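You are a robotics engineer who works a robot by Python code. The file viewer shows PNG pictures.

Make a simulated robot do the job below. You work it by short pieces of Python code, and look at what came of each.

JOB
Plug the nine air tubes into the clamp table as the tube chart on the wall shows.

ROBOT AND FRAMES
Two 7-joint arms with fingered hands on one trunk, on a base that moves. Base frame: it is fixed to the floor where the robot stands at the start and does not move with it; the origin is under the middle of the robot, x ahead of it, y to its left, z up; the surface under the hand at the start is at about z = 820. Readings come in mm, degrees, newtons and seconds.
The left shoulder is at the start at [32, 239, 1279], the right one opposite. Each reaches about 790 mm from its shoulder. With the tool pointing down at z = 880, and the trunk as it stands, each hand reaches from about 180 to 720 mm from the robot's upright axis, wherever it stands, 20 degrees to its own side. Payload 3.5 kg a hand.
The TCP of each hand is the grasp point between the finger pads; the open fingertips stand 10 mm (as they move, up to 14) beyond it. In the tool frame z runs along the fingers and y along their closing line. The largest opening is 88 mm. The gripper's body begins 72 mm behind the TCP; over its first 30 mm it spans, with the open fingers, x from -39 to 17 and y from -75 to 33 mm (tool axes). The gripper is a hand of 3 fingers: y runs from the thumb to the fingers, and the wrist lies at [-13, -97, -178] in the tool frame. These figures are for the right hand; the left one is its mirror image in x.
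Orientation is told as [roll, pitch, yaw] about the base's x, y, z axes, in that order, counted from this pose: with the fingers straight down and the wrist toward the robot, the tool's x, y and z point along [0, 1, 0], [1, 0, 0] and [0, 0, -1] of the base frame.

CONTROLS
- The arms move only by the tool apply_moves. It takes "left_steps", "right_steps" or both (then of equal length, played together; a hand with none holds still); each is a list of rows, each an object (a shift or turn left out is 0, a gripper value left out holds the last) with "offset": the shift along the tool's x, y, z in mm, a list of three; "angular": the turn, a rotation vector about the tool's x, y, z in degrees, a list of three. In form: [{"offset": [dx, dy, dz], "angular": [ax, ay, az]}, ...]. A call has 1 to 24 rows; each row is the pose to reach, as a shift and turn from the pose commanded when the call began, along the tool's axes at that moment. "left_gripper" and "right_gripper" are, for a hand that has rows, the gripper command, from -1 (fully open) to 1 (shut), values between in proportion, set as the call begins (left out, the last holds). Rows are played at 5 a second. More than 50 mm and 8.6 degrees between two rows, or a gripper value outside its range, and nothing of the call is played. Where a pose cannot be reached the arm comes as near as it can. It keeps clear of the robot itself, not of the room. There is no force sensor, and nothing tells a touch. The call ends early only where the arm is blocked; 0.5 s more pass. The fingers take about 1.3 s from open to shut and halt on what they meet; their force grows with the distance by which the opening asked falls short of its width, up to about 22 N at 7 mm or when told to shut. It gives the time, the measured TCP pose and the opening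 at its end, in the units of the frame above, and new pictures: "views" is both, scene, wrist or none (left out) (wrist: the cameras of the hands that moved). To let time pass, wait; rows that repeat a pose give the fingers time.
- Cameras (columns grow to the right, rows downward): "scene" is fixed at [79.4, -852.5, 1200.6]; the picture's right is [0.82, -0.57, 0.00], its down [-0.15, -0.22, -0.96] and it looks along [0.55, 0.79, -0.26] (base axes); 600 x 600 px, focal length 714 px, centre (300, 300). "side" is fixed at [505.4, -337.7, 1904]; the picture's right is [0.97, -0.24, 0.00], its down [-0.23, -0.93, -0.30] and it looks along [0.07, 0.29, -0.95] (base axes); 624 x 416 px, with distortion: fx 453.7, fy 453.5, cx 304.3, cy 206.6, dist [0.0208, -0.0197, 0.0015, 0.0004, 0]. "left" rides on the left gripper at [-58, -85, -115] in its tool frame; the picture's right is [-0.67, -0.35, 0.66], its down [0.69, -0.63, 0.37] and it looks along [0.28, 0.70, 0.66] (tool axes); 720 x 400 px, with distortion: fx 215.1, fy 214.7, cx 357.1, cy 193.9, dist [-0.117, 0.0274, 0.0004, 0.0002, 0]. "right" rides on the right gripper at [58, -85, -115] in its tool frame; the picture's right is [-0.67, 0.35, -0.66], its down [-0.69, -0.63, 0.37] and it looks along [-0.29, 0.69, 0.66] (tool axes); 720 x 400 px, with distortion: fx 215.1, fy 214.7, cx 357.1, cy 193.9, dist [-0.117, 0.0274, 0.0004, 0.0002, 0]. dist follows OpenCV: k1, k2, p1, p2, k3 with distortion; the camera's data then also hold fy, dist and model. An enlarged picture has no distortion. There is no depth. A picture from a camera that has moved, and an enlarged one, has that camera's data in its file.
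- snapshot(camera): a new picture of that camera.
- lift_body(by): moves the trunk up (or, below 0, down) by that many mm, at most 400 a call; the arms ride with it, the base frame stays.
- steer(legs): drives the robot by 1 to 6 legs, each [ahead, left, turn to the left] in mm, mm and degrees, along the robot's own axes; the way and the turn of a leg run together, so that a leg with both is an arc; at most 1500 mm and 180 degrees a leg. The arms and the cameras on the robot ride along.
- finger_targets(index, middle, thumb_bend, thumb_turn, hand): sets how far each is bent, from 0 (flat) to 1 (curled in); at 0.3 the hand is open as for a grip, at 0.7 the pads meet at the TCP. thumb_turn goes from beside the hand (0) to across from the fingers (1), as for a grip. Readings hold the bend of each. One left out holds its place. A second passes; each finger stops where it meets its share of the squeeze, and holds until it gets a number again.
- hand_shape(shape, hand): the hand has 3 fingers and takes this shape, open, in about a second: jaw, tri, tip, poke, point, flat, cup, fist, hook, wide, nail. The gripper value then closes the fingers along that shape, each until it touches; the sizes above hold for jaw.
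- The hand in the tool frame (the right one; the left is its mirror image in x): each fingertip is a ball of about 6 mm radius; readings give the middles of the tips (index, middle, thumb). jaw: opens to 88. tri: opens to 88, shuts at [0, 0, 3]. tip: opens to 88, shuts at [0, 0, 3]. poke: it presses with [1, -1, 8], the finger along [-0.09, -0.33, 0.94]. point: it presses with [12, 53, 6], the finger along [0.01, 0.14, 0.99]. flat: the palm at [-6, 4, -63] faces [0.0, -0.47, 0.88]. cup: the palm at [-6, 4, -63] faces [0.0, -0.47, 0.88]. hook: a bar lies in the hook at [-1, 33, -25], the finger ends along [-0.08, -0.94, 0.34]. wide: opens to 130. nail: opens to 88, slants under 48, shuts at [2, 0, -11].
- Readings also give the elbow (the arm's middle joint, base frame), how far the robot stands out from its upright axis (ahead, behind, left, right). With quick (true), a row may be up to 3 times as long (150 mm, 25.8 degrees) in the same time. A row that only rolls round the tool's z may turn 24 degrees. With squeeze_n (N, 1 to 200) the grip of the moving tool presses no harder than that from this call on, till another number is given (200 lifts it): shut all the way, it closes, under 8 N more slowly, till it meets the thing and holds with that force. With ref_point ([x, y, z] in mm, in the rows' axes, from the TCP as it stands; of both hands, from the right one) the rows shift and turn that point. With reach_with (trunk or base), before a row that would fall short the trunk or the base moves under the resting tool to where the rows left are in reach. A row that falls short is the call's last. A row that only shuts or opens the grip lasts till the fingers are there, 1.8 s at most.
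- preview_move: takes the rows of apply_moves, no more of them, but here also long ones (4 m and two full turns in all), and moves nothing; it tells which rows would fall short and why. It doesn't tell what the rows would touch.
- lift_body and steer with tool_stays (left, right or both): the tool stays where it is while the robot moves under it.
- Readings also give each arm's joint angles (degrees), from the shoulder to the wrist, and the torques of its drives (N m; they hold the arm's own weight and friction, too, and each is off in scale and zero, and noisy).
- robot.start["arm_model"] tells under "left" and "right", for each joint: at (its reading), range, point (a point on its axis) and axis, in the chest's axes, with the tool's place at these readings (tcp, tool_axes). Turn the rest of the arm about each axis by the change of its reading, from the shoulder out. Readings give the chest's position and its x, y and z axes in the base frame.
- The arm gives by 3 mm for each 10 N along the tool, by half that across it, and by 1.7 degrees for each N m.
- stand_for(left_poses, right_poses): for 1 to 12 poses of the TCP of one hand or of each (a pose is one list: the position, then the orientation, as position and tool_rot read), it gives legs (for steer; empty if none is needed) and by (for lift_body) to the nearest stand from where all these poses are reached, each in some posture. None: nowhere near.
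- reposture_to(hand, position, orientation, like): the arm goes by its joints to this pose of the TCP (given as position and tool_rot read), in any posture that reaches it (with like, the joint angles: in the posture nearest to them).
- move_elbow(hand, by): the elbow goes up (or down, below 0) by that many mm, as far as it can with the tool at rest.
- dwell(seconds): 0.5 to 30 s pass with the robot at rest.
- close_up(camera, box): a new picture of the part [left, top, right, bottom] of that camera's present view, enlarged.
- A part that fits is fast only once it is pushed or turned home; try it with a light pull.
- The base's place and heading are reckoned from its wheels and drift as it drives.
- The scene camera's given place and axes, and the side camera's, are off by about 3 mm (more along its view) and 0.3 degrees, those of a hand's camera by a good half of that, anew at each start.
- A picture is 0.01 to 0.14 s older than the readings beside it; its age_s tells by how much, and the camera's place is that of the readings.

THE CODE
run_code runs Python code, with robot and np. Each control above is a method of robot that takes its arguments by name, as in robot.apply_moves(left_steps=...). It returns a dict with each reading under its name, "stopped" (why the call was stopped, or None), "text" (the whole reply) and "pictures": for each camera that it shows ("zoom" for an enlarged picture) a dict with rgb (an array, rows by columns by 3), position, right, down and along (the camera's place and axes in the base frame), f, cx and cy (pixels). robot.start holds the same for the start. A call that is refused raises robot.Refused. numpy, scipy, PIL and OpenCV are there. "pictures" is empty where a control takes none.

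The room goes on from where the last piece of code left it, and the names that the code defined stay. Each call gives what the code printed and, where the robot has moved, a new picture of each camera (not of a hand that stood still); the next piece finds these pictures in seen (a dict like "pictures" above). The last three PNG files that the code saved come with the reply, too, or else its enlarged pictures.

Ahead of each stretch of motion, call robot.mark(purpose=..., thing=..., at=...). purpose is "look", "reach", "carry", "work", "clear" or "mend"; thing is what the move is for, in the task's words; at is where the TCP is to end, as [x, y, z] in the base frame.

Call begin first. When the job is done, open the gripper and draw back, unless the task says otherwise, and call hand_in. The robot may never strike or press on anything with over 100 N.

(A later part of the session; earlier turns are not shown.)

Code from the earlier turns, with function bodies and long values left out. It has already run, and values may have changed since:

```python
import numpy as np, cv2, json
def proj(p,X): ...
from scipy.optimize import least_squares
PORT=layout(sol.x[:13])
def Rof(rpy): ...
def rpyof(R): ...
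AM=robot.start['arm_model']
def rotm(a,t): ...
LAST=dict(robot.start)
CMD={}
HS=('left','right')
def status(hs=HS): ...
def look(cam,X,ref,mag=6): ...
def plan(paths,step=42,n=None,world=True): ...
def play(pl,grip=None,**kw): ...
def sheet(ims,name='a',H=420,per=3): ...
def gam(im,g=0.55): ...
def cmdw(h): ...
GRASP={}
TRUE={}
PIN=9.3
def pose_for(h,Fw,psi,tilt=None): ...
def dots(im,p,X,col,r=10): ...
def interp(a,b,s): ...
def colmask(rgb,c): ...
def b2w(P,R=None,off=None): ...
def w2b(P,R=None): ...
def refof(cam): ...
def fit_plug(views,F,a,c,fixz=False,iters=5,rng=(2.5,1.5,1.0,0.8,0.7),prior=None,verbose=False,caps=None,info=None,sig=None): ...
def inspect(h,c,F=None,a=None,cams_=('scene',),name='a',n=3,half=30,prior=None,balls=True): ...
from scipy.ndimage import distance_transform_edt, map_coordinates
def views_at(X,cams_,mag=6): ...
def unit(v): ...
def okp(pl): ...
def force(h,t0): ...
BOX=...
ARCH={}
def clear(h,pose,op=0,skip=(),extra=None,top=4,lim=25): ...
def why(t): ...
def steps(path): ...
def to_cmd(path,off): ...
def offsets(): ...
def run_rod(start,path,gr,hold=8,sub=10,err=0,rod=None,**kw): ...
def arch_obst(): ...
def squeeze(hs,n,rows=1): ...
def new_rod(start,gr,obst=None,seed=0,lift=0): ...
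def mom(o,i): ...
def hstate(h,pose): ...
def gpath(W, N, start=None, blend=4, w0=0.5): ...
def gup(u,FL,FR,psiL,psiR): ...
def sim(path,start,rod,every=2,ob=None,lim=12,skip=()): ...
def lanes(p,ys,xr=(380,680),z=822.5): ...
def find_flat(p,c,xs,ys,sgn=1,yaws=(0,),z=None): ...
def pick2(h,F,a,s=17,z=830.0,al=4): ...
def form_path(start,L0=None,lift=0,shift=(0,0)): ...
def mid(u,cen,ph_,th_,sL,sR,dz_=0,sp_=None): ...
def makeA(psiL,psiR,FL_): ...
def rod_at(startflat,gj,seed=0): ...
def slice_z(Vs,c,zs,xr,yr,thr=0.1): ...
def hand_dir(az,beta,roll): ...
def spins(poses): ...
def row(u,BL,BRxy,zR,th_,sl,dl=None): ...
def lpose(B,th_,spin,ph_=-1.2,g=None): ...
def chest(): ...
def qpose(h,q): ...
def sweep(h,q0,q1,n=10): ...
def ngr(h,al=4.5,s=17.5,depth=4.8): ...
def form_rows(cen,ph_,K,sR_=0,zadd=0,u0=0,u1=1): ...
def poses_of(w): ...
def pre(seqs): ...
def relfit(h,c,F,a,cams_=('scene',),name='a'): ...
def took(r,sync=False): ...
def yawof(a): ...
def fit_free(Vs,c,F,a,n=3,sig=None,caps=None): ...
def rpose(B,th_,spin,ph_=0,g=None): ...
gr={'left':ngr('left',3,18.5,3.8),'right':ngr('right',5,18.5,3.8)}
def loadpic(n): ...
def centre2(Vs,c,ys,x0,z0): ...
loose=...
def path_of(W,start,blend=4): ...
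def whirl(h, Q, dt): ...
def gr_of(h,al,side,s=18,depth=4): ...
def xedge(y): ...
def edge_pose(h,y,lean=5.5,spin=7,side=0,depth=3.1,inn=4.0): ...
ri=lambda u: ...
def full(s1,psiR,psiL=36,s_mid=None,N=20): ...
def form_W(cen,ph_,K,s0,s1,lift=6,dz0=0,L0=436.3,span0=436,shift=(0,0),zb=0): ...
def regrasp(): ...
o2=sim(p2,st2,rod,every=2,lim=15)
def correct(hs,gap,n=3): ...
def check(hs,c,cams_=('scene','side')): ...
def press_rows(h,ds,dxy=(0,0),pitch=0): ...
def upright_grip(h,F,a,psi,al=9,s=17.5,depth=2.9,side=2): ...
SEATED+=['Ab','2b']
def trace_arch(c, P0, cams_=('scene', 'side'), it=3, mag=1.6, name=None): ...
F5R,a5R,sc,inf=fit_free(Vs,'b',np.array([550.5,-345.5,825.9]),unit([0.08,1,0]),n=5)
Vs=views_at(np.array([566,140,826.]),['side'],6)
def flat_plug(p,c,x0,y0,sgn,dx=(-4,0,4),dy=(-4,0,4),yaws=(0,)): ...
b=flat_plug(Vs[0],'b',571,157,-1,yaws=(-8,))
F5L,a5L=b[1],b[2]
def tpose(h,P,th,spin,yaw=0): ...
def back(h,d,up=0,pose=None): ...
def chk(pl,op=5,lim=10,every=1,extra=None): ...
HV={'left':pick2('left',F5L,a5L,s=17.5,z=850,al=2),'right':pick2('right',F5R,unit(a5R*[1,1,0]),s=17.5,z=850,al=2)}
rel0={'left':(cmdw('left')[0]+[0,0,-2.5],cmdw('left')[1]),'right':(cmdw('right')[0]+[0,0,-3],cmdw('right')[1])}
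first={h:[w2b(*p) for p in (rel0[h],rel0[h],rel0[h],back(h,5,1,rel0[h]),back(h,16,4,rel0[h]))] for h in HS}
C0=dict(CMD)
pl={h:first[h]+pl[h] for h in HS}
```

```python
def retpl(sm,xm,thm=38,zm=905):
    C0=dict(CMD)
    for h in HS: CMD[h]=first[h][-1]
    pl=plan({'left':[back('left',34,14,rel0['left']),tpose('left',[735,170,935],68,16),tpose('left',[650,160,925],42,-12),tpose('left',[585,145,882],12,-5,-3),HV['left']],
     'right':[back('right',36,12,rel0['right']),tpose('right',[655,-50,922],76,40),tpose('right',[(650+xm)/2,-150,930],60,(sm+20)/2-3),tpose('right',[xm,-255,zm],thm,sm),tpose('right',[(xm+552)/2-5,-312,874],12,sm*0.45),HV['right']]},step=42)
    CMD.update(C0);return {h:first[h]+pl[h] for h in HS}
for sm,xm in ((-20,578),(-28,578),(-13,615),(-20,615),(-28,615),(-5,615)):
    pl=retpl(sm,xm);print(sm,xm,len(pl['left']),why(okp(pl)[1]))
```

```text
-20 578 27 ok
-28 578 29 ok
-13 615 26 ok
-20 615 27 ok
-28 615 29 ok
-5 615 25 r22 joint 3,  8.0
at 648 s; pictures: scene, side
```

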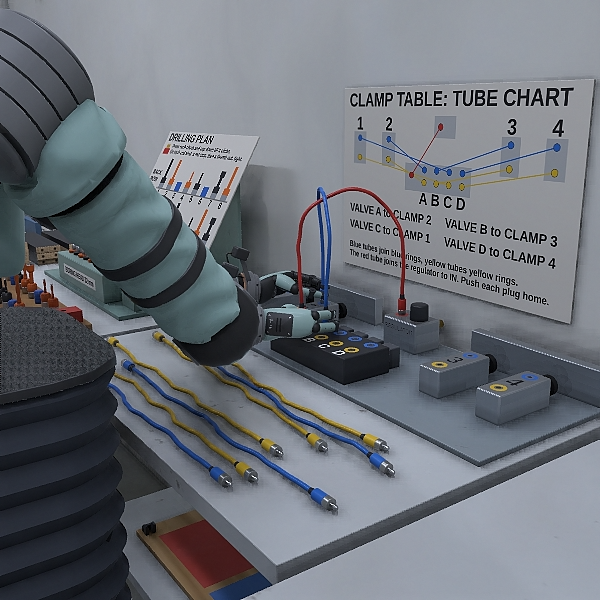

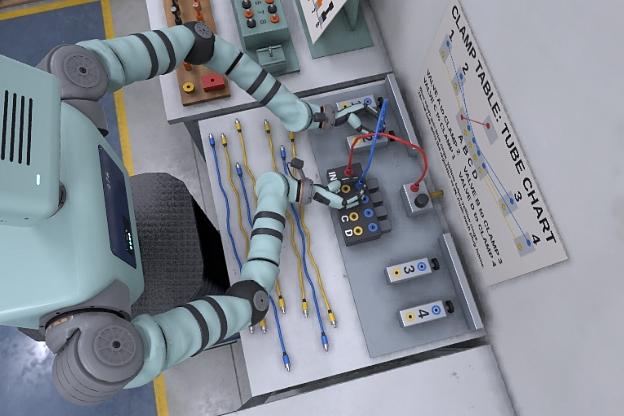

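```python
pl=retpl(-19,610);chk({h:pl[h][5:] for h in HS})
robot.mark(purpose='clear',thing='blue tube in A-blue and 2-blue',at=[float(v) for v in b2w(first['right'][-1][0])])
play({h:pl[h][:5] for h in HS},grip={'left':0.57,'right':0.57},squeeze_n=12);print(LAST['left_opening'],LAST['right_opening'])
robot.mark(purpose='reach',thing='second blue tube, for valve C and clamp 1',at=[float(v) for v in HV['right'][0]])
play({h:pl[h][5:] for h in HS});status()
F5L,a5L,d=relfit('left','b',F5L,a5L,name='a');print(F5L,a5L);F5R,a5R,d=relfit('right','b',F5R,a5R,name='b');print(F5R,a5R)
```

```text
left []
  right []
18.3 18.6
t 655.0 stopped None base [159.8, -41.2, -0.0] chest [157.2, -41.7, 1207.5]
  left [563.5, 140.2, 850.7] [1.9, -0.1, -5.9] open 18.3 q [79.9, 60.0, -111.5, 126.5, 38.2, -73.1, 128.8] elbow [447.8, 386.7, 1204.0] cmd [564.22 141.86 850.5 ] [ 2.    0.   -5.96]
  right [550.7, -324.5, 851.1] [-1.8, -0.1, -1.4] open 18.9 q [55.5, 78.8, -89.2, 129.1, 34.6, -68.0, 113.7] elbow [348.5, -547.8, 1185.7] cmd [ 550.87 -325.48  850.5 ] [-2.   -0.   -1.34]
  left score 67/78 s17.5 in tool [-0.8 -0.9 24.4] a [-1.   -0.    0.03] tcp [566.05 141.57 850.63]
[567.08 158.99 827.34] [-0.1  -0.99 -0.06]
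  right score 62/65 s17.5 in tool [-0.6  0.6 22.9] a [ 0.99  0.01 -0.11] tcp [ 550.36 -325.09  850.22]
[ 550.29 -343.84  825.95] [0.04 1.   0.08]
at 655 s; pictures: scene, right, left, side, a.png, b.png
```

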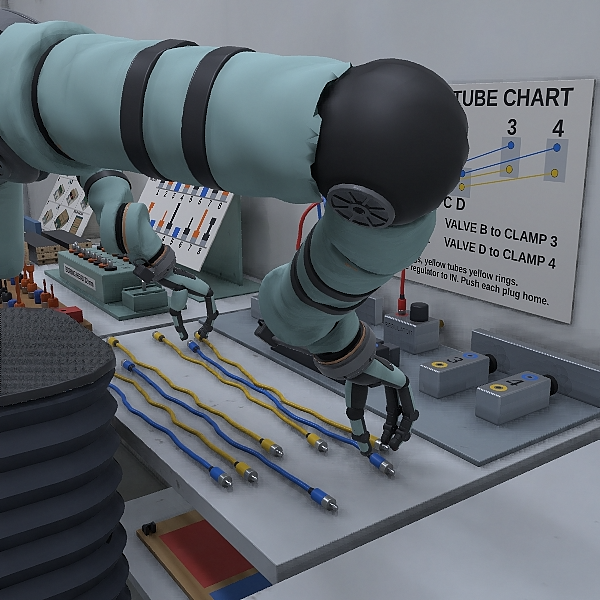

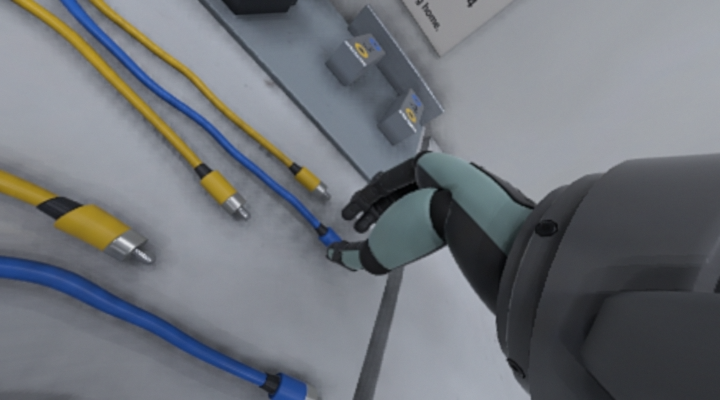

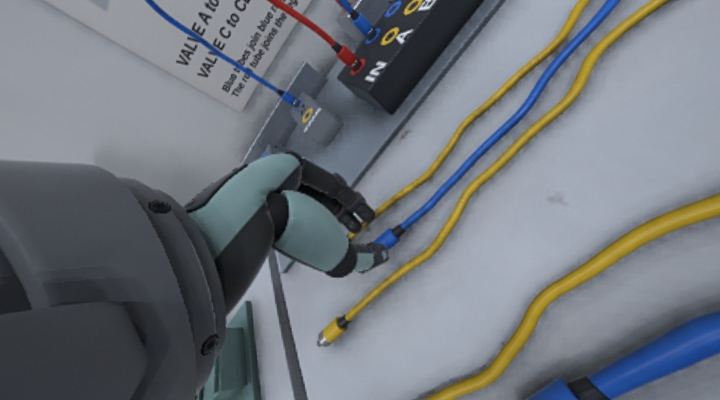

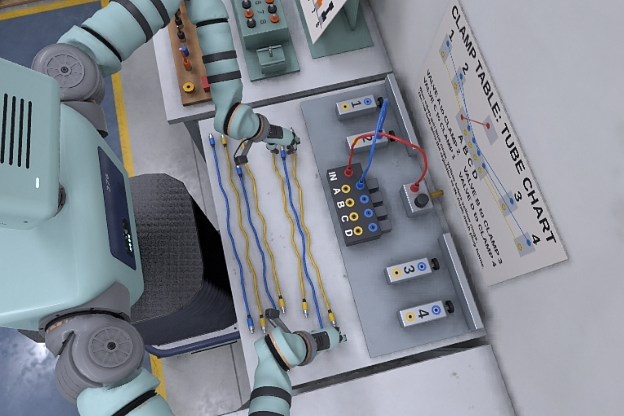

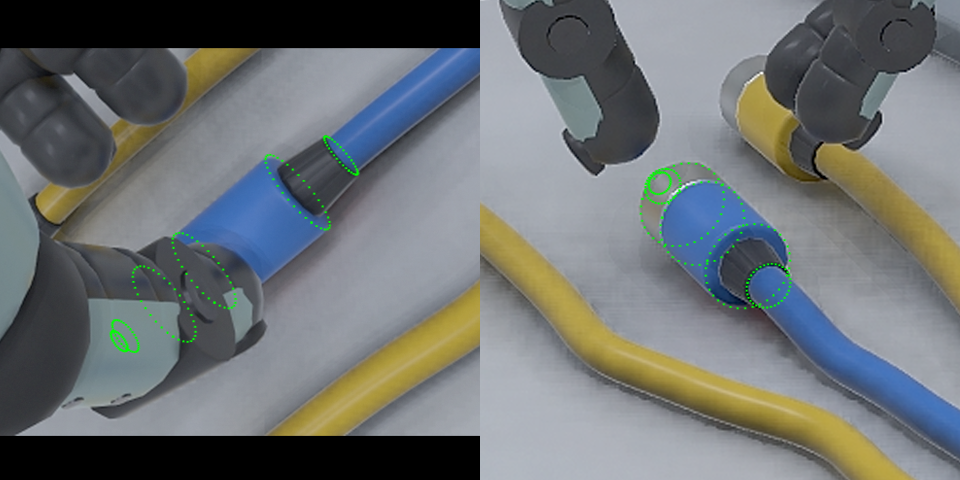

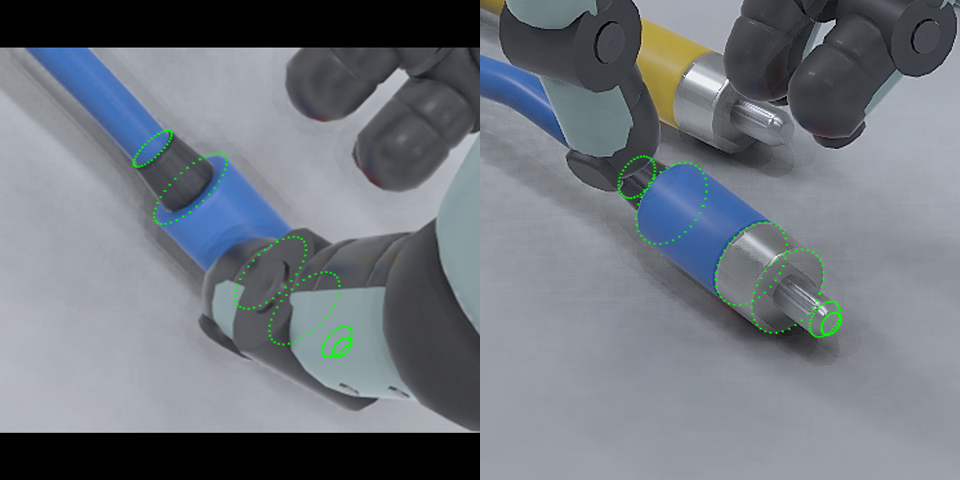

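```python
def descend(c,PF,lean=(2,2),s=17.3,zt=829.3,thing=''):
    rows={};o=offsets()
    for h,l in zip(HS,lean):
        F,a=PF[h];Pg,Rg=pick2(h,F,unit(a*[1,1,0]),s=s,z=zt,al=l);ox=np.r_[np.clip(o[h][0][:2],-1.5,1.5)*0.8,0];P0,R0_=cmdw(h);H=P0[2]-zt
        rows[h]=[(np.r_[P0[:2]+(Pg+ox-P0)[:2]*min(1,u*1.7),zt+H*(1-u)],interp((P0,R0_),(P0,Rg),min(1,u*1.7))[1]) for u in (0.25,0.6,0.87,1)]
    robot.mark(purpose='reach',thing=thing,at=[float(v) for v in rows['right'][-1][0]])
    play({h:[w2b(*p) for p in rows[h]] for h in HS});ok=True
    for h,nm in zip(HS,'ab'):
        F,a,d=relfit(h,c,*PF[h],name=nm);PF[h]=(F,a);ok&=abs(d[0])<1.7 and abs(d[1])<3.2 and d[2]<5.6
    return ok
def close_both(c,PF):
    squeeze(HS,6);squeeze(HS,10)
    for h,nm in zip(HS,'ab'): PF[h]=inspect(h,c,*PF[h],name=nm)
PF={'left':(F5L,a5L),'right':(F5R,a5R)}
if descend('b',PF,lean=(3,1),thing='plugs of the second blue tube'): close_both('b',PF)
```

```text
left score 75/84 s17.5 in tool [-1.   0.3  4.2] a [-1.   -0.01  0.01] tcp [564.84 142.15 830.57]
  right score 57/62 s17.5 in tool [-0.7  0.1  2.5] a [ 0.99 -0.   -0.1 ] tcp [ 550.84 -325.72  830.02]
 squeeze 6 left open 7.6 tips [[-4.9, 9.9, 3.8], [8.4, 9.2, 2.1], [-0.1, -12.0, 2.3]] pos [562.9, 142.1, 830.9] [('left_bend', [0.67, 0.67, 0.65, 1.0])] time_s: 657.4
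 squeeze 6 right open 10.4 tips [[5.2, 10.4, 3.2], [-9.0, 12.1, 3.1], [-0.1, -9.6, 2.2]] pos [550.8, -325.9, 830.1] [('right_bend', [0.65, 0.65, 0.65, 1.0])] time_s: 657.4
 squeeze 10 left open 8.2 tips [[-4.6, 7.8, 3.3], [9.9, 9.4, 4.1], [-0.1, -12.0, 2.3]] pos [563.1, 142.1, 830.9] [('left_bend', [0.68, 0.67, 0.65, 1.0])] time_s: 657.9
 squeeze 10 right open 9.2 tips [[5.2, 10.4, 3.2], [-9.5, 10.4, 2.7], [-0.1, -9.6, 2.2]] pos [550.9, -325.9, 830.0] [('right_bend', [0.66, 0.66, 0.67, 1.0])] time_s: 657.9
  pnp left 4 d [ 0.8   0.41 -0.08 -0.02  0.02  0.01] rms 0.27
  left score 58/63 {'left': 28, 'scene': 35} off [ 0.03  0.03  0.04 -0.03] sd [0.25 0.25 0.26 0.15 0.16]
    F [565.19 158.96 828.17] a [-0.1  -0.99 -0.09] | s at TCP 16.8 yz [-1.73  3.69] alpha -2.2 side -0.0
  pnp right 2 d [-0.21  0.59  0.55  0.02 -0.02  0.02] rms 0.28
  right score 48/51 {'right': 27, 'scene': 24} off [ 0.21 -0.18 -0.02  0.02] sd [0.4  0.45 0.35 0.26 0.27]
    F [ 550.44 -343.77  826.05] a [0.09 0.99 0.11] | s at TCP 18.0 yz [1.17 1.91] alpha 7.2 side 3.0
at 658 s; pictures: scene, right, left, side, a.png, b.png
```

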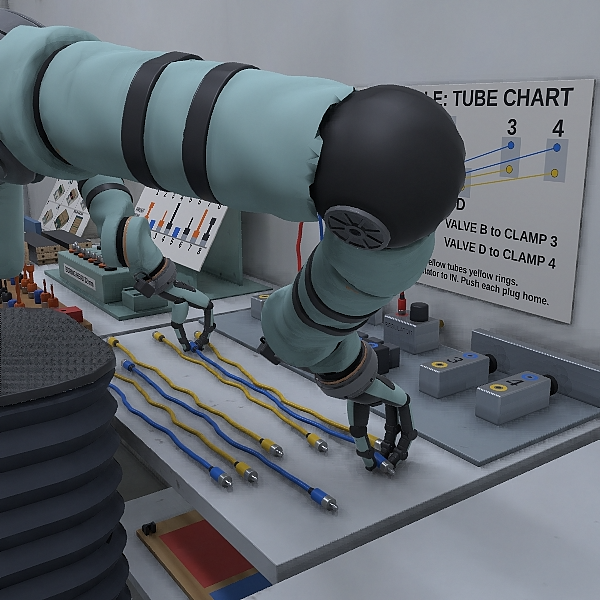

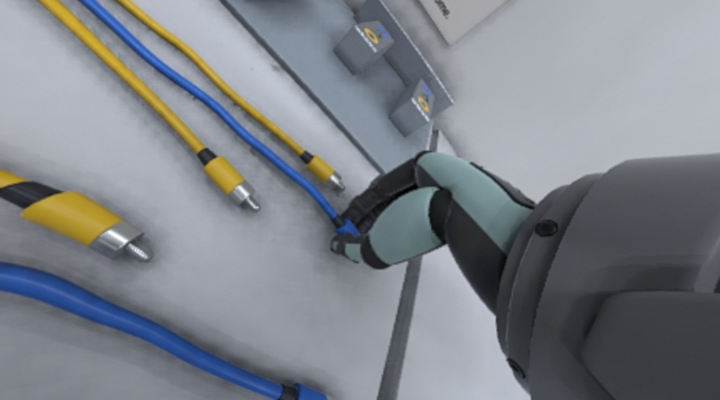

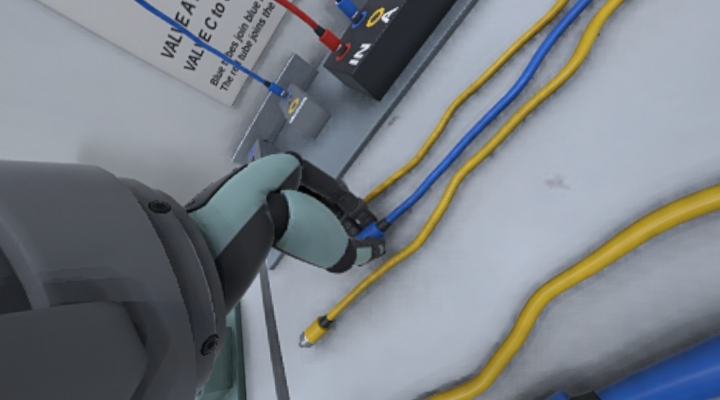

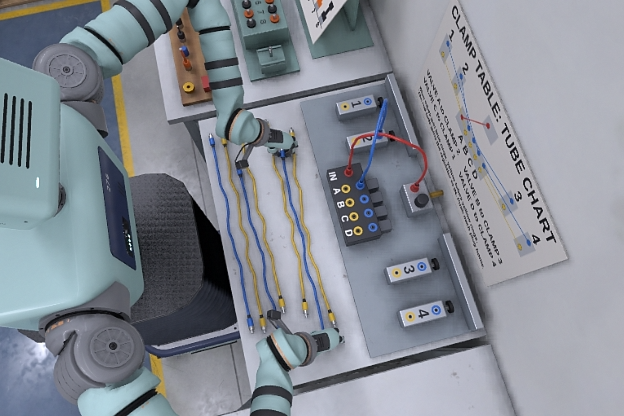

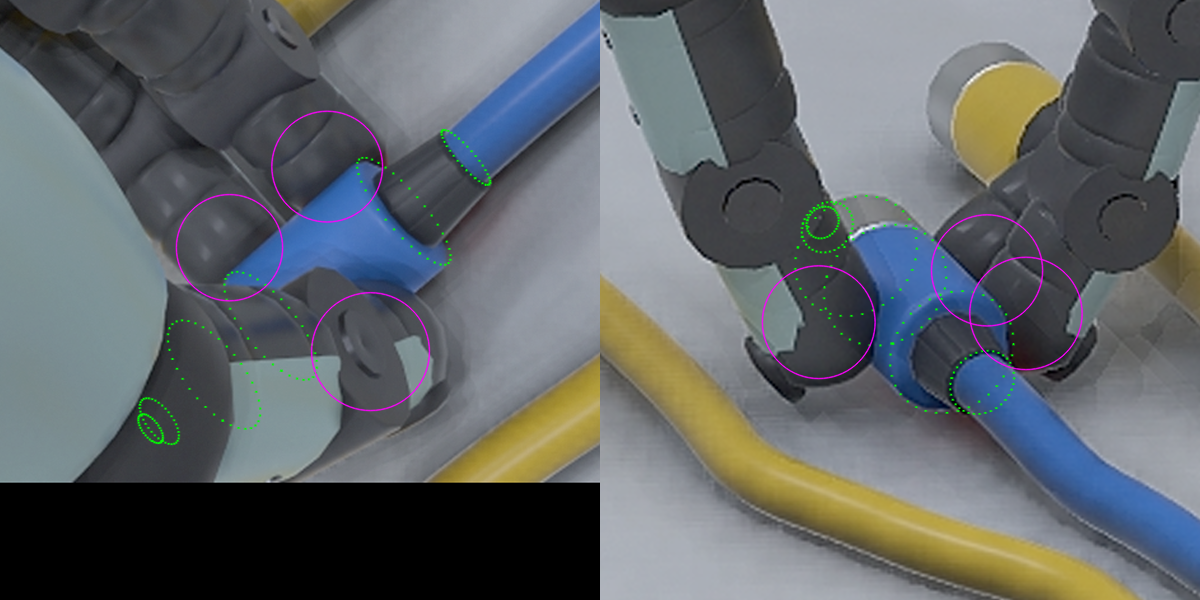

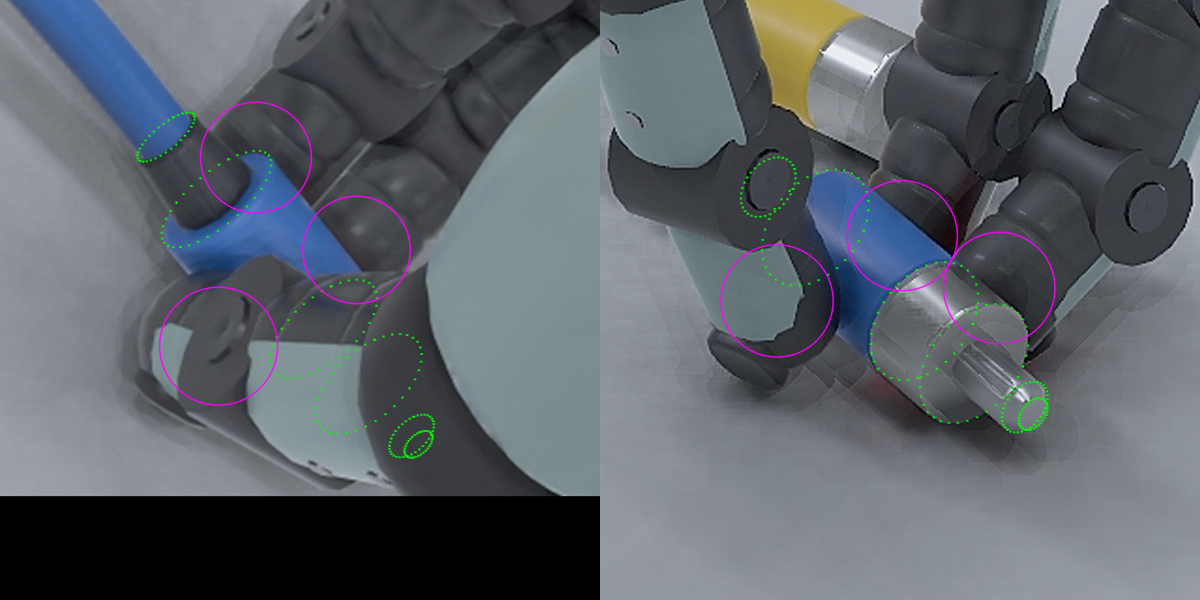

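```python
def boot_len():
    B={h:TRUE[h][0]+TRUE[h][1]@(GRASP[h][0]+34*GRASP[h][1]) for h in HS};return np.linalg.norm(B['left']-B['right'])
def side_of(h): return np.degrees(np.arcsin(GRASP[h][1][1]))
def edge_plan(yL,lean,L0,H=32,vmax=26):
    for h in HS: gr[h]=GRASP[h]
    st={h:TRUE[h] for h in HS};E={}
    for h,l in zip(HS,lean): E[h]=edge_pose(h,0,lean=l,spin=11.5,side=float(np.clip(side_of(h),1,3)),depth=2.1,inn=3.3)
    B0={h:hstate(h,st[h])[0] for h in HS};yb={'left':yL-17,'right':yL-17-(L0-0.8)}
    for h,l in zip(HS,lean):
        y=yb[h]-hstate(h,E[h])[0][1];E[h]=edge_pose(h,y,lean=l,spin=11.5,side=float(np.clip(side_of(h),1,3)),depth=2.1,inn=3.3)
    B1={h:hstate(h,E[h])[0] for h in HS};D=max(np.linalg.norm((B1[h]-B0[h])[:2]) for h in HS);n=max(2,int(np.ceil(D/vmax)))
    us=[0,0,0.25/n*0.6]+list((np.arange(n)+0.8)/(n+0.2+0.0)*0.99)+[1,1,1];zs=[3,11,H*0.72]+[H]*n+[H*0.72+3,17,11.5];path={h:[] for h in HS}
    for i,(u,z) in enumerate(zip(us,zs)):
        Bs={h:B0[h]+(B1[h]-B0[h])*u for h in HS};c_=(Bs['left']+Bs['right'])/2;d=unit((Bs['left']-Bs['right'])*[1,1,0]);k=min(1,i/(len(us)-3))
        for h in HS:
            sg=1 if h=='left' else -1;R=interp((np.zeros(3),st[h][1]),(np.zeros(3),E[h][1]),k)[1];Bb=c_+sg*d*(L0-min(1.0,0.5*(i+1)))/2;Bb[2]=B0[h][2]*(1-k)+(B1[h][2]-8)*k+z
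            path[h].append((Bb-R@(gr[h][0]+34*gr[h][1]),R))
    for h in HS: path[h][-1]=(E[h][0]+[0,0,3.2],E[h][1])
    return E,path
L0=boot_len();print(L0)
E,path=edge_plan(185,(3.5,6.5),L0);o=offsets();print({h:o[h][0] for h in HS})
off={'left':(np.array([-0.3,-0.2,-0.5]),np.eye(3)),'right':(np.array([0.2,-1.0,-0.5]),np.eye(3))}
pc=to_cmd(path,off);print(steps({h:[CMD[h]]+pc[h] for h in HS}),okp(pc)[1][:60]);print([p[0].round(0).tolist() for p in path['left']],[p[0].round(0).tolist() for p in path['right']])
def edge_press(c):
    t0={h:np.array(LAST[h+'_joint torques']) for h in HS}
    play(to_cmd({h:[(E[h][0]+[0,0,d],E[h][1]) for d in (0,-3,-5,-6)] for h in HS},off),squeeze_n=5);print([force(h,t0[h]) for h in HS])
    for h,nm in zip(HS,'ab'):
        sg=1 if h=='left' else -1;inspect(h,c,np.array([xedge(E[h][0][1])+3.3,E[h][0][1]+sg*17.7,833.8]),np.array([0,-sg,0.]),name=nm)
```

```text
435.47335308993615
{'left': array([-0.1 , -0.61, -1.06]), 'right': array([ 1.11, -1.41, -0.56])}
{'left': (np.float64(21.9), np.float64(1.8)), 'right': (np.float64(24.2), np.float64(2.0))} every row is in reach
[[565.0, 142.0, 833.0], [565.0, 142.0, 841.0], [568.0, 143.0, 853.0], [580.0, 150.0, 861.0], [599.0, 160.0, 861.0], [619.0, 170.0, 861.0], [638.0, 180.0, 860.0], [646.0, 185.0, 854.0], [646.0, 185.0, 845.0], [646.0, 185.0, 839.0]] [[551.0, -326.0, 833.0], [551.0, -325.0, 841.0], [555.0, -324.0, 852.0], [569.0, -317.0, 861.0], [591.0, -307.0, 861.0], [613.0, -297.0, 860.0], [635.0, -287.0, 860.0], [645.0, -282.0, 854.0], [645.0, -282.0, 845.0], [645.0, -282.0, 839.0]]
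at 658 s; pictures: scene, side
```

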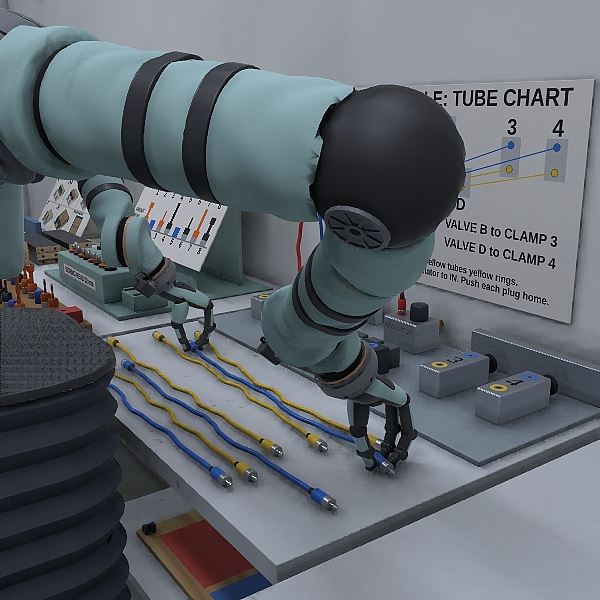

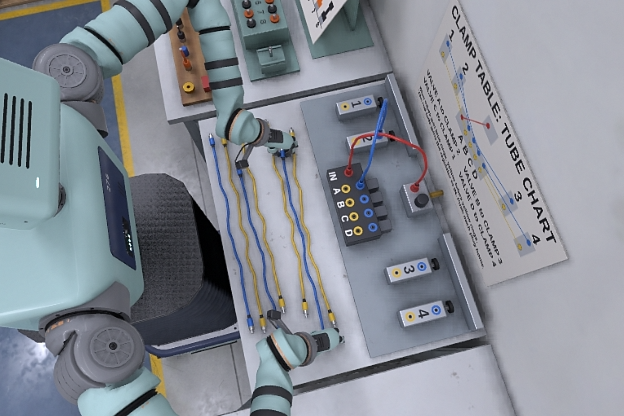

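```python
robot.mark(purpose='carry',thing='second blue tube: seat its plugs in the fingertips on the plate edge',at=[float(v) for v in E['right'][0]])
play(pc);print(LAST['left_opening'],LAST['right_opening'])
for h in HS: inspect(h,'b',name=None)
if min(LAST['left_opening'],LAST['right_opening'])>4: edge_press('b')
status()
```

```text
8.1 8.7
  pnp left 3 d [ 0.92  0.63  0.36 -0.05  0.04  0.04] rms 0.36
  left score 56/63 {'left': 28, 'scene': 35} off [ 0.13  0.11  0.01 -0.02] sd [0.45 0.68 0.33 0.18 0.15]
    F [645.75 202.75 836.52] a [-0.01 -1.   -0.1 ] | s at TCP 16.9 yz [-1.73  3.97] alpha -2.0 side -0.7
  pnp right 1 d [ 0.01  1.1  -0.08 -0.    0.    0.01] rms 0.13
  right score 45/50 {'right': 27, 'scene': 23} off [-0.03  0.02 -0.   -0.  ] sd [0.44 0.45 0.32 0.32 0.23]
    F [ 647.23 -299.41  836.05] a [-0.02  1.    0.04] | s at TCP 18.1 yz [1.13 1.91] alpha 9.1 side 2.3
[array([ -1.4,  -0.7, -15.3]), array([ -0.5,   0.3, -12.8])]
  pnp left 2 d [ 0.18  1.55  0.65 -0.05  0.01  0.03] rms 0.36
  left score 56/64 {'left': 29, 'scene': 35} off [-0.12 -0.04  0.01  0.01] sd [0.45 0.69 0.33 0.17 0.13]
    F [645.77 203.61 833.7 ] a [-0.02 -1.    0.  ] | s at TCP 17.0 yz [-0.96  2.33] alpha 3.9 side -0.2
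  pnp right 1 d [-0.12  0.34 -0.79 -0.01  0.01  0.01] rms 0.14
  right score 46/50 {'right': 27, 'scene': 23} off [ 0.33 -0.24 -0.03  0.04] sd [0.43 0.44 0.32 0.31 0.23]
    F [ 646.08 -299.05  833.83] a [-0.02  1.   -0.01] | s at TCP 18.1 yz [0.3  1.09] alpha 6.1 side 1.7
t 661.4 stopped None base [159.8, -41.2, -0.0] chest [153.9, -41.4, 1208.0]
  left [644.5, 185.7, 836.2] [3.7, -12.1, -0.6] open 7.3 q [74.0, 59.3, -108.9, 112.0, 24.6, -69.6, 132.5] elbow [438.6, 390.8, 1182.0] cmd [644.84 185.36 829.91] [  3.7  -11.5   -0.91]
  right [645.1, -280.5, 836.3] [-7.0, -12.1, 3.1] open 9.5 q [56.7, 62.1, -87.2, 112.2, 25.1, -71.3, 113.3] elbow [402.5, -501.6, 1134.7] cmd [ 644.51 -282.76  829.9 ] [ -7.1  -11.48   3.13]
at 661 s; pictures: scene, right, left, side, a.png, b.png
```

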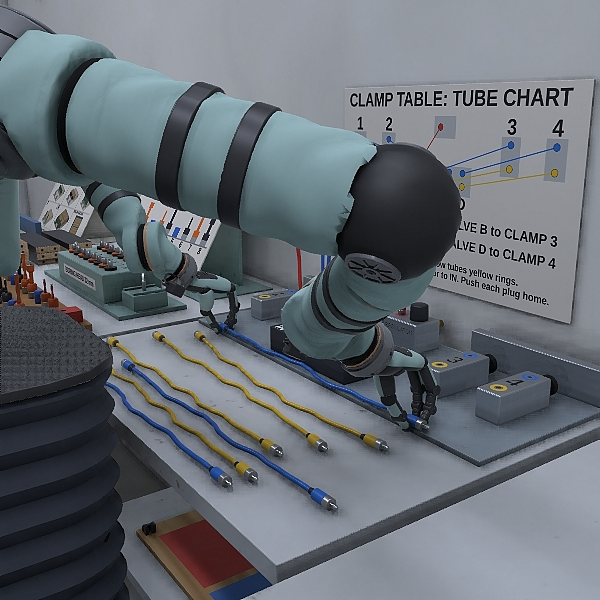

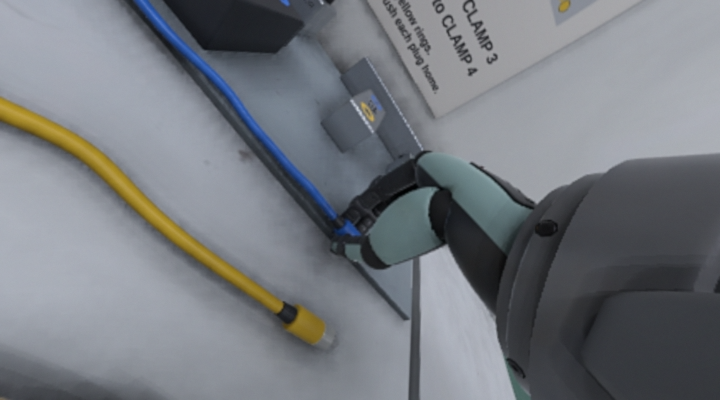

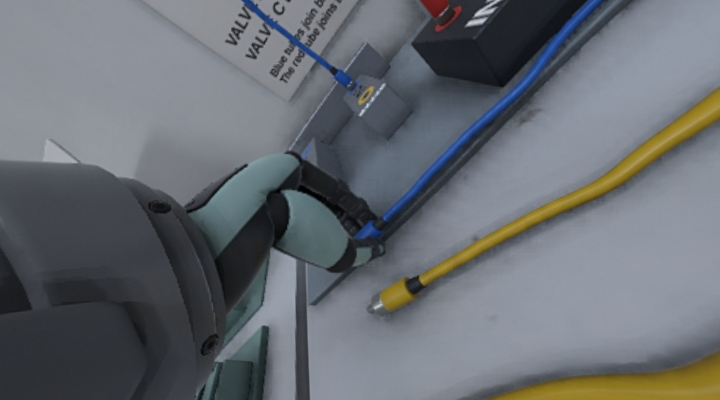

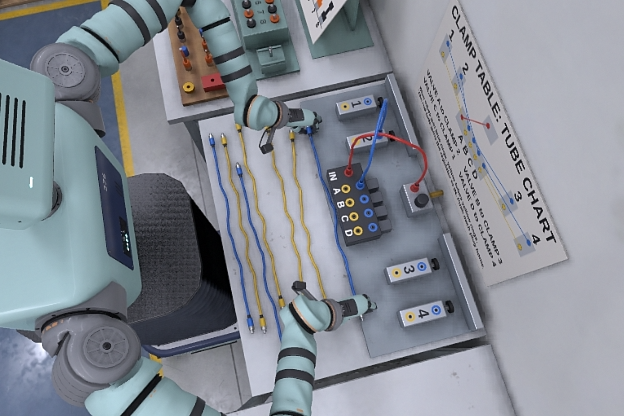

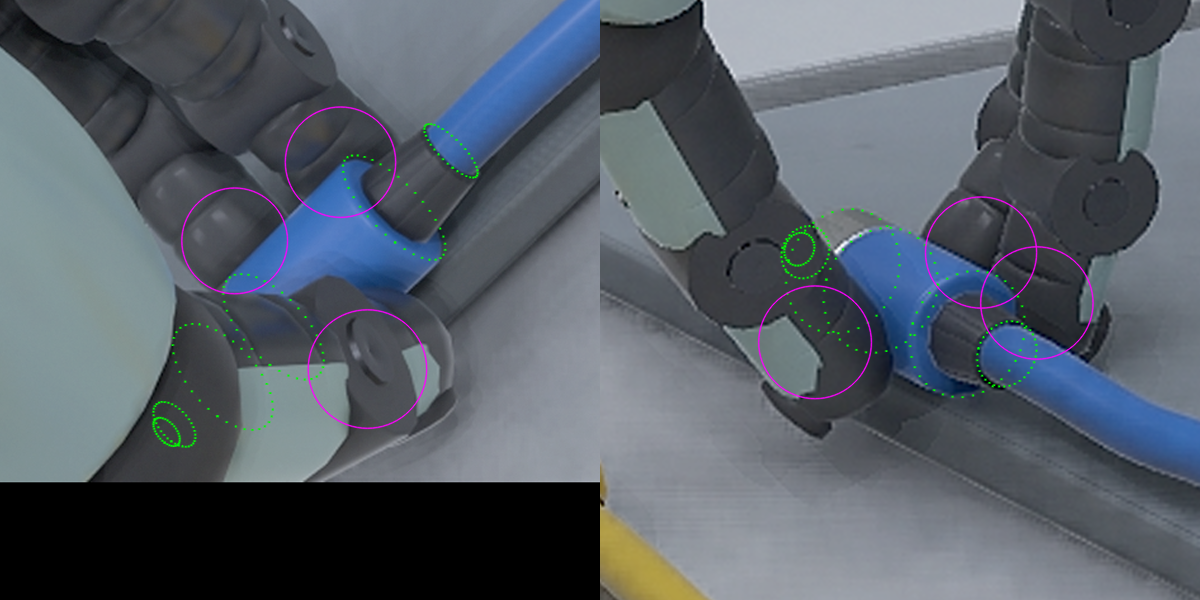

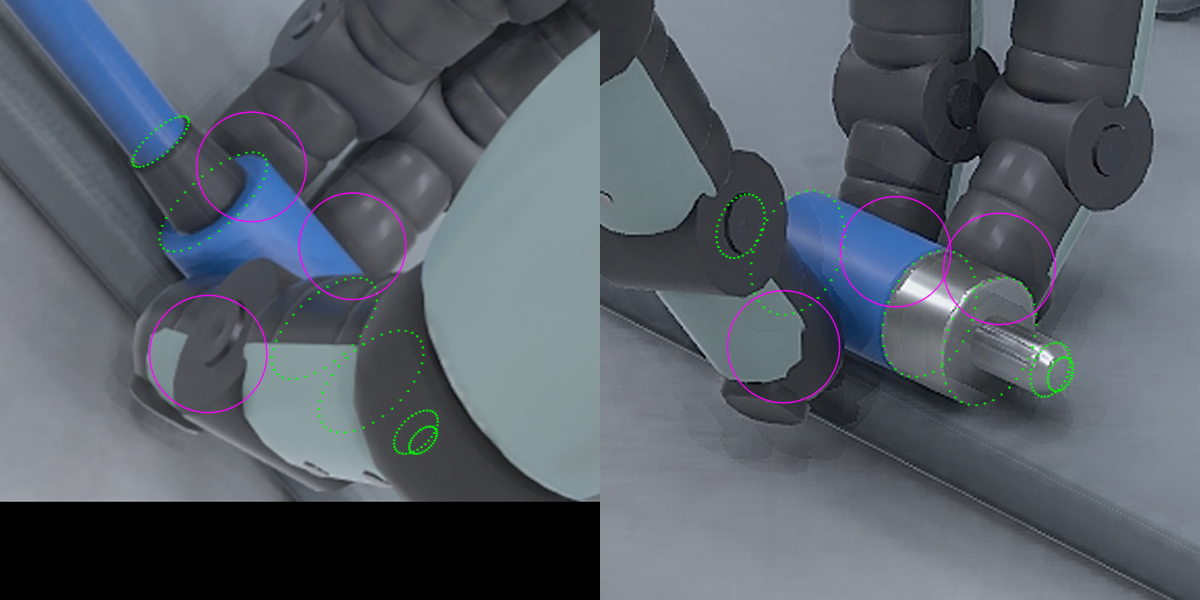

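```python
def free_state(dal=(1.2,-0.3),dd=(0.95,0.9)):
    # grasp as it will be once the press is taken off
    for h,da,d_ in zip(HS,dal,dd):
        Ft,at=GRASP[h];s0=-Ft[0]/at[0];c=Ft+at*s0;al=np.degrees(np.arcsin(-at[2]))+da;g=gr_of(h,al,side_of(h)+1,abs(s0*at[0])-0.2,c[2]+d_);GRASP[h]=(g[0]+[0,c[1]+0.7,0],g[1])
    st,w0=regrasp();return {h:(st[h][0]+[0,0,2.0],st[h][1]) for h in HS}
def form_plan(start,s1,L0,shift=(-28,0)):
    sp0,ph0,span0=spins(start);B={h:hstate(h,start[h]) for h in HS};cen=(B['left'][0]+B['right'][0])/2;K=sp0[0]-sp0[1]
    W1=form_W(cen,ph0,K,sp0[1],s1,span0=span0,L0=L0,shift=shift,zb=8);p=path_of(W1,start);return {h:[start[h]]+p[h] for h in HS},W1[-1]
G_load=dict(GRASP);start=free_state();print(spins(start))
KEY={'left':'1b','right':'Cb'}
def carryC1(w0,psiL,psiR,N=19,gap=5,start=None):
    hv={h:PORT[KEY[h]]+[0,0,PIN+gap] for h in HS};s0=w0[10];sE=psiR-16
    W2=[[0]+list(w0[1:]),mid(0.25,[620,-15,925],-3,61,s0+0.15*(sE-s0),s0+0.15*(sE-s0),0,325),mid(0.52,[665,40,945],-9,78,s0+0.52*(sE-s0),s0+0.52*(sE-s0),0,298),gup(0.8,hv['left']+[-22,0,22],hv['right']+[-16,-4,18],psiL-7,psiR-7),gup(0.92,hv['left']+[-3,0,7],hv['right']+[-2,0,6],psiL-1,psiR-1),gup(1,hv['left'],hv['right'],psiL,psiR)]
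    return gpath(W2,N,start=start)
for s1,pR in ((20,60),(20,68),(-12,68)):
    p1,w0=form_plan(start,s1,L0+0.5,shift=(-28,15));p2=carryC1(w0,pR-32,pR);print(s1,pR,pre({h:p1[h][2::2]+p2[h] for h in HS}),steps(p2))
print(clear('left',pose_for('left',PORT['1b'],36),extra=loose),clear('right',pose_for('right',PORT['Cb'],68)))
rod=new_rod(start,gr,obst=arch_obst());rod.ground=830.4;o=run_rod(start,p1,gr,hold=2,rod=rod);st2={h:p1[h][-1] for h in HS};o2=sim(p2,st2,rod,every=2,lim=15)
```

```text
([np.float64(12.07092100050069), np.float64(12.133902331965395)], np.float64(0.034519583206193284), np.float64(434.45361388590925))
20 60 {'left': 'ok', 'right': 'r22 body 3.0'} {'left': (np.float64(23.1), np.float64(3.9)), 'right': (np.float64(19.7), np.float64(5.1))}
20 68 {'left': 'ok', 'right': 'r21 body 12.0'} {'left': (np.float64(23.0), np.float64(4.1)), 'right': (np.float64(19.7), np.float64(5.5))}
-12 68 {'left': 'ok', 'right': 'ok'} {'left': (np.float64(22.8), np.float64(5.7)), 'right': (np.float64(19.7), np.float64(7.7))}
[(2.2, 'middle', 'clamp1'), (6.9, 'thumb', 'clamp1'), (9.3, 'middle', 'pad1'), (15.8, 'index', 'clamp1')] [(0.2, 'palm', 'valve'), (3.2, 'middle', 'valve'), (7.2, 'thumb', 'valve'), (17.0, 'index', 'valve')]
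1 L al -0.6 tw +0.1 sd -0.1 | R al -0.6 tw +0.1 sd -0.0 zmid 1003 gap 81 [] []
3 L al -0.7 tw +0.2 sd +0.1 | R al -0.7 tw +0.3 sd -0.2 zmid 1039 gap 82 [] []
5 L al -1.3 tw +0.4 sd +0.3 | R al -1.3 tw +0.5 sd -0.4 zmid 1062 gap 83 [] []
7 L al -3.3 tw +0.7 sd +1.0 | R al -3.3 tw +0.8 sd -1.1 zmid 1077 gap 71 [] []
9 L al -5.3 tw +0.7 sd +2.3 | R al -5.2 tw +0.9 sd -2.5 zmid 1080 gap 50 [] []
11 L al -7.9 tw +0.6 sd +4.7 | R al -7.5 tw +1.0 sd -5.2 zmid 1074 gap 21 [] []
13 L al-24.1 tw-10.4 sd+14.8 | R al -5.6 tw +1.3 sd-11.6 zmid 1067 gap -0 [] []
15 L al-14.5 tw-20.4 sd +5.2 | R al +0.8 tw +0.8 sd-13.4 zmid 1055 gap -2 [] []
17 L al-22.1 tw-26.7 sd+18.3 | R al +0.5 tw -0.5 sd-13.4 zmid 1041 gap -0 [] []
21 L al-11.3 tw-21.2 sd +3.9 | R al +1.3 tw -0.8 sd-13.8 zmid 1037 gap 1 [] [(14.3, 'palm', 'valve')]
at 661 s; pictures: scene, side
```

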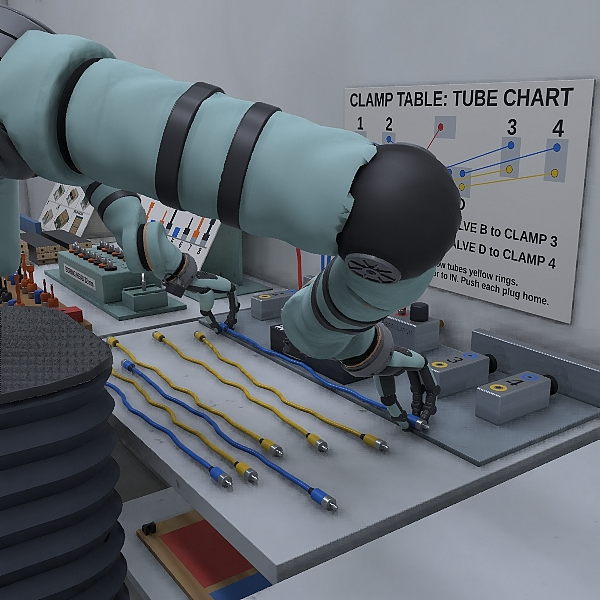

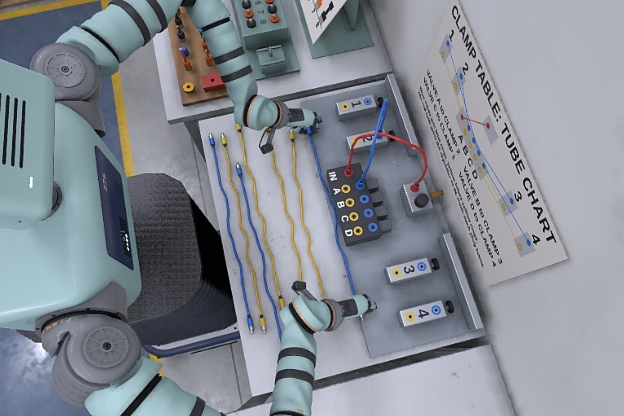

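```python
X=np.array([650,400,850.]);Vs=views_at(X,['side','scene'],2.6);ims=[]
for p in Vs:
    im=gam(p['rgb'],0.8).copy()
    for y in (300,350,400,450):
        for x in (500,600,700,800):
            u,v=proj(p,np.array([x,y,819.5]));cv2.circle(im,(int(u),int(v)),3,(255,0,0),-1);cv2.putText(im,'%d,%d'%(x,y),(int(u)+3,int(v)-3),0,0.38,(255,255,0),1)
    ims.append(im)
sheet(ims,'a',H=700)
```

```text
at 661 s; pictures: a.png
```

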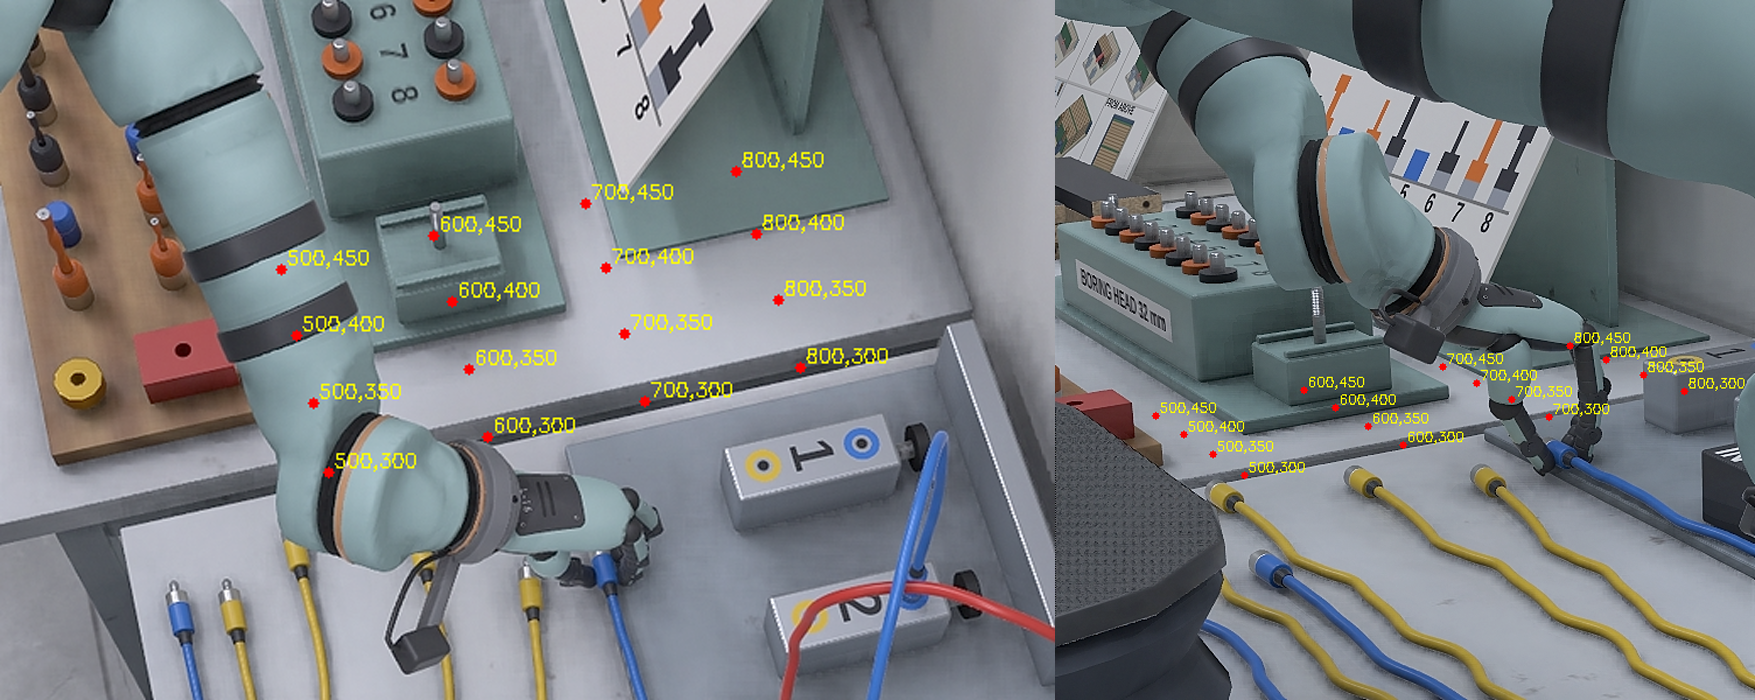

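```python
BOX['benchbase']=([520,372,700],[670,700,828]);BOX['benchblock']=([563,378,820],[632,428,862]);BOX['benchpin']=([591,397,820],[603,409,898]);BOX['boring']=([528,448,820],[652,700,908]);BOX['benchsign']=([690,395,820],[890,700,1100]);BOX['benchwood']=([330,332,820],[462,700,895])
for s1,pR,pL in ((20,48,25),(20,52,27),(20,56,28)):
    p1,w0=form_plan(start,s1,L0+0.5,shift=(-28,15));p2=carryC1(w0,pL,pR,N=15);ex={h:[pose_for(h,PORT[KEY[h]]+[0,0,-9],ps)] for h,ps in zip(HS,(pL,pR))}
    print(s1,pR,pre({h:p1[h][2::2]+p2[h]+ex[h] for h in HS}),steps(p2),steps(p1))
    print(clear('left',pose_for('left',PORT['1b'],pL),extra=loose,lim=40,top=6),clear('right',pose_for('right',PORT['Cb'],pR)))
```

```text
20 48 {'left': 'ok', 'right': 'ok'} {'left': (np.float64(29.9), np.float64(4.9)), 'right': (np.float64(25.2), np.float64(5.8))} {'left': (np.float64(8.1), np.float64(7.1)), 'right': (np.float64(12.2), np.float64(7.7))}
[(0.2, 'wrist', 'benchblock'), (2.2, 'middle', 'clamp1'), (7.1, 'thumb', 'clamp1'), (7.2, 'middle', 'pad1'), (15.8, 'index', 'clamp1'), (18.8, 'index', 'pad1')] [(-1.5, 'palm', 'valve'), (3.2, 'middle', 'valve'), (7.2, 'thumb', 'valve'), (17.0, 'index', 'valve')]
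20 52 {'left': 'ok', 'right': 'r21 body 11.0'} {'left': (np.float64(29.9), np.float64(4.9)), 'right': (np.float64(25.2), np.float64(6.0))} {'left': (np.float64(8.1), np.float64(7.1)), 'right': (np.float64(12.2), np.float64(7.7))}
[(2.2, 'middle', 'clamp1'), (4.4, 'wrist', 'benchblock'), (7.0, 'thumb', 'clamp1'), (7.7, 'middle', 'pad1'), (15.8, 'index', 'clamp1'), (19.1, 'index', 'pad1')] [(-1.3, 'palm', 'valve'), (3.2, 'middle', 'valve'), (7.2, 'thumb', 'valve'), (17.0, 'index', 'valve')]
20 56 {'left': 'ok', 'right': 'r21 joint 7 a 24.0'} {'left': (np.float64(29.9), np.float64(4.9)), 'right': (np.float64(25.2), np.float64(6.2))} {'left': (np.float64(8.1), np.float64(7.1)), 'right': (np.float64(12.2), np.float64(7.7))}
[(2.2, 'middle', 'clamp1'), (6.7, 'wrist', 'benchblock'), (6.9, 'thumb', 'clamp1'), (8.0, 'middle', 'pad1'), (15.8, 'index', 'clamp1'), (19.2, 'index', 'pad1')] [(-0.8, 'palm', 'valve'), (3.2, 'middle', 'valve'), (7.2, 'thumb', 'valve'), (17.0, 'index', 'valve')]
at 661 s; pictures: scene, side
```

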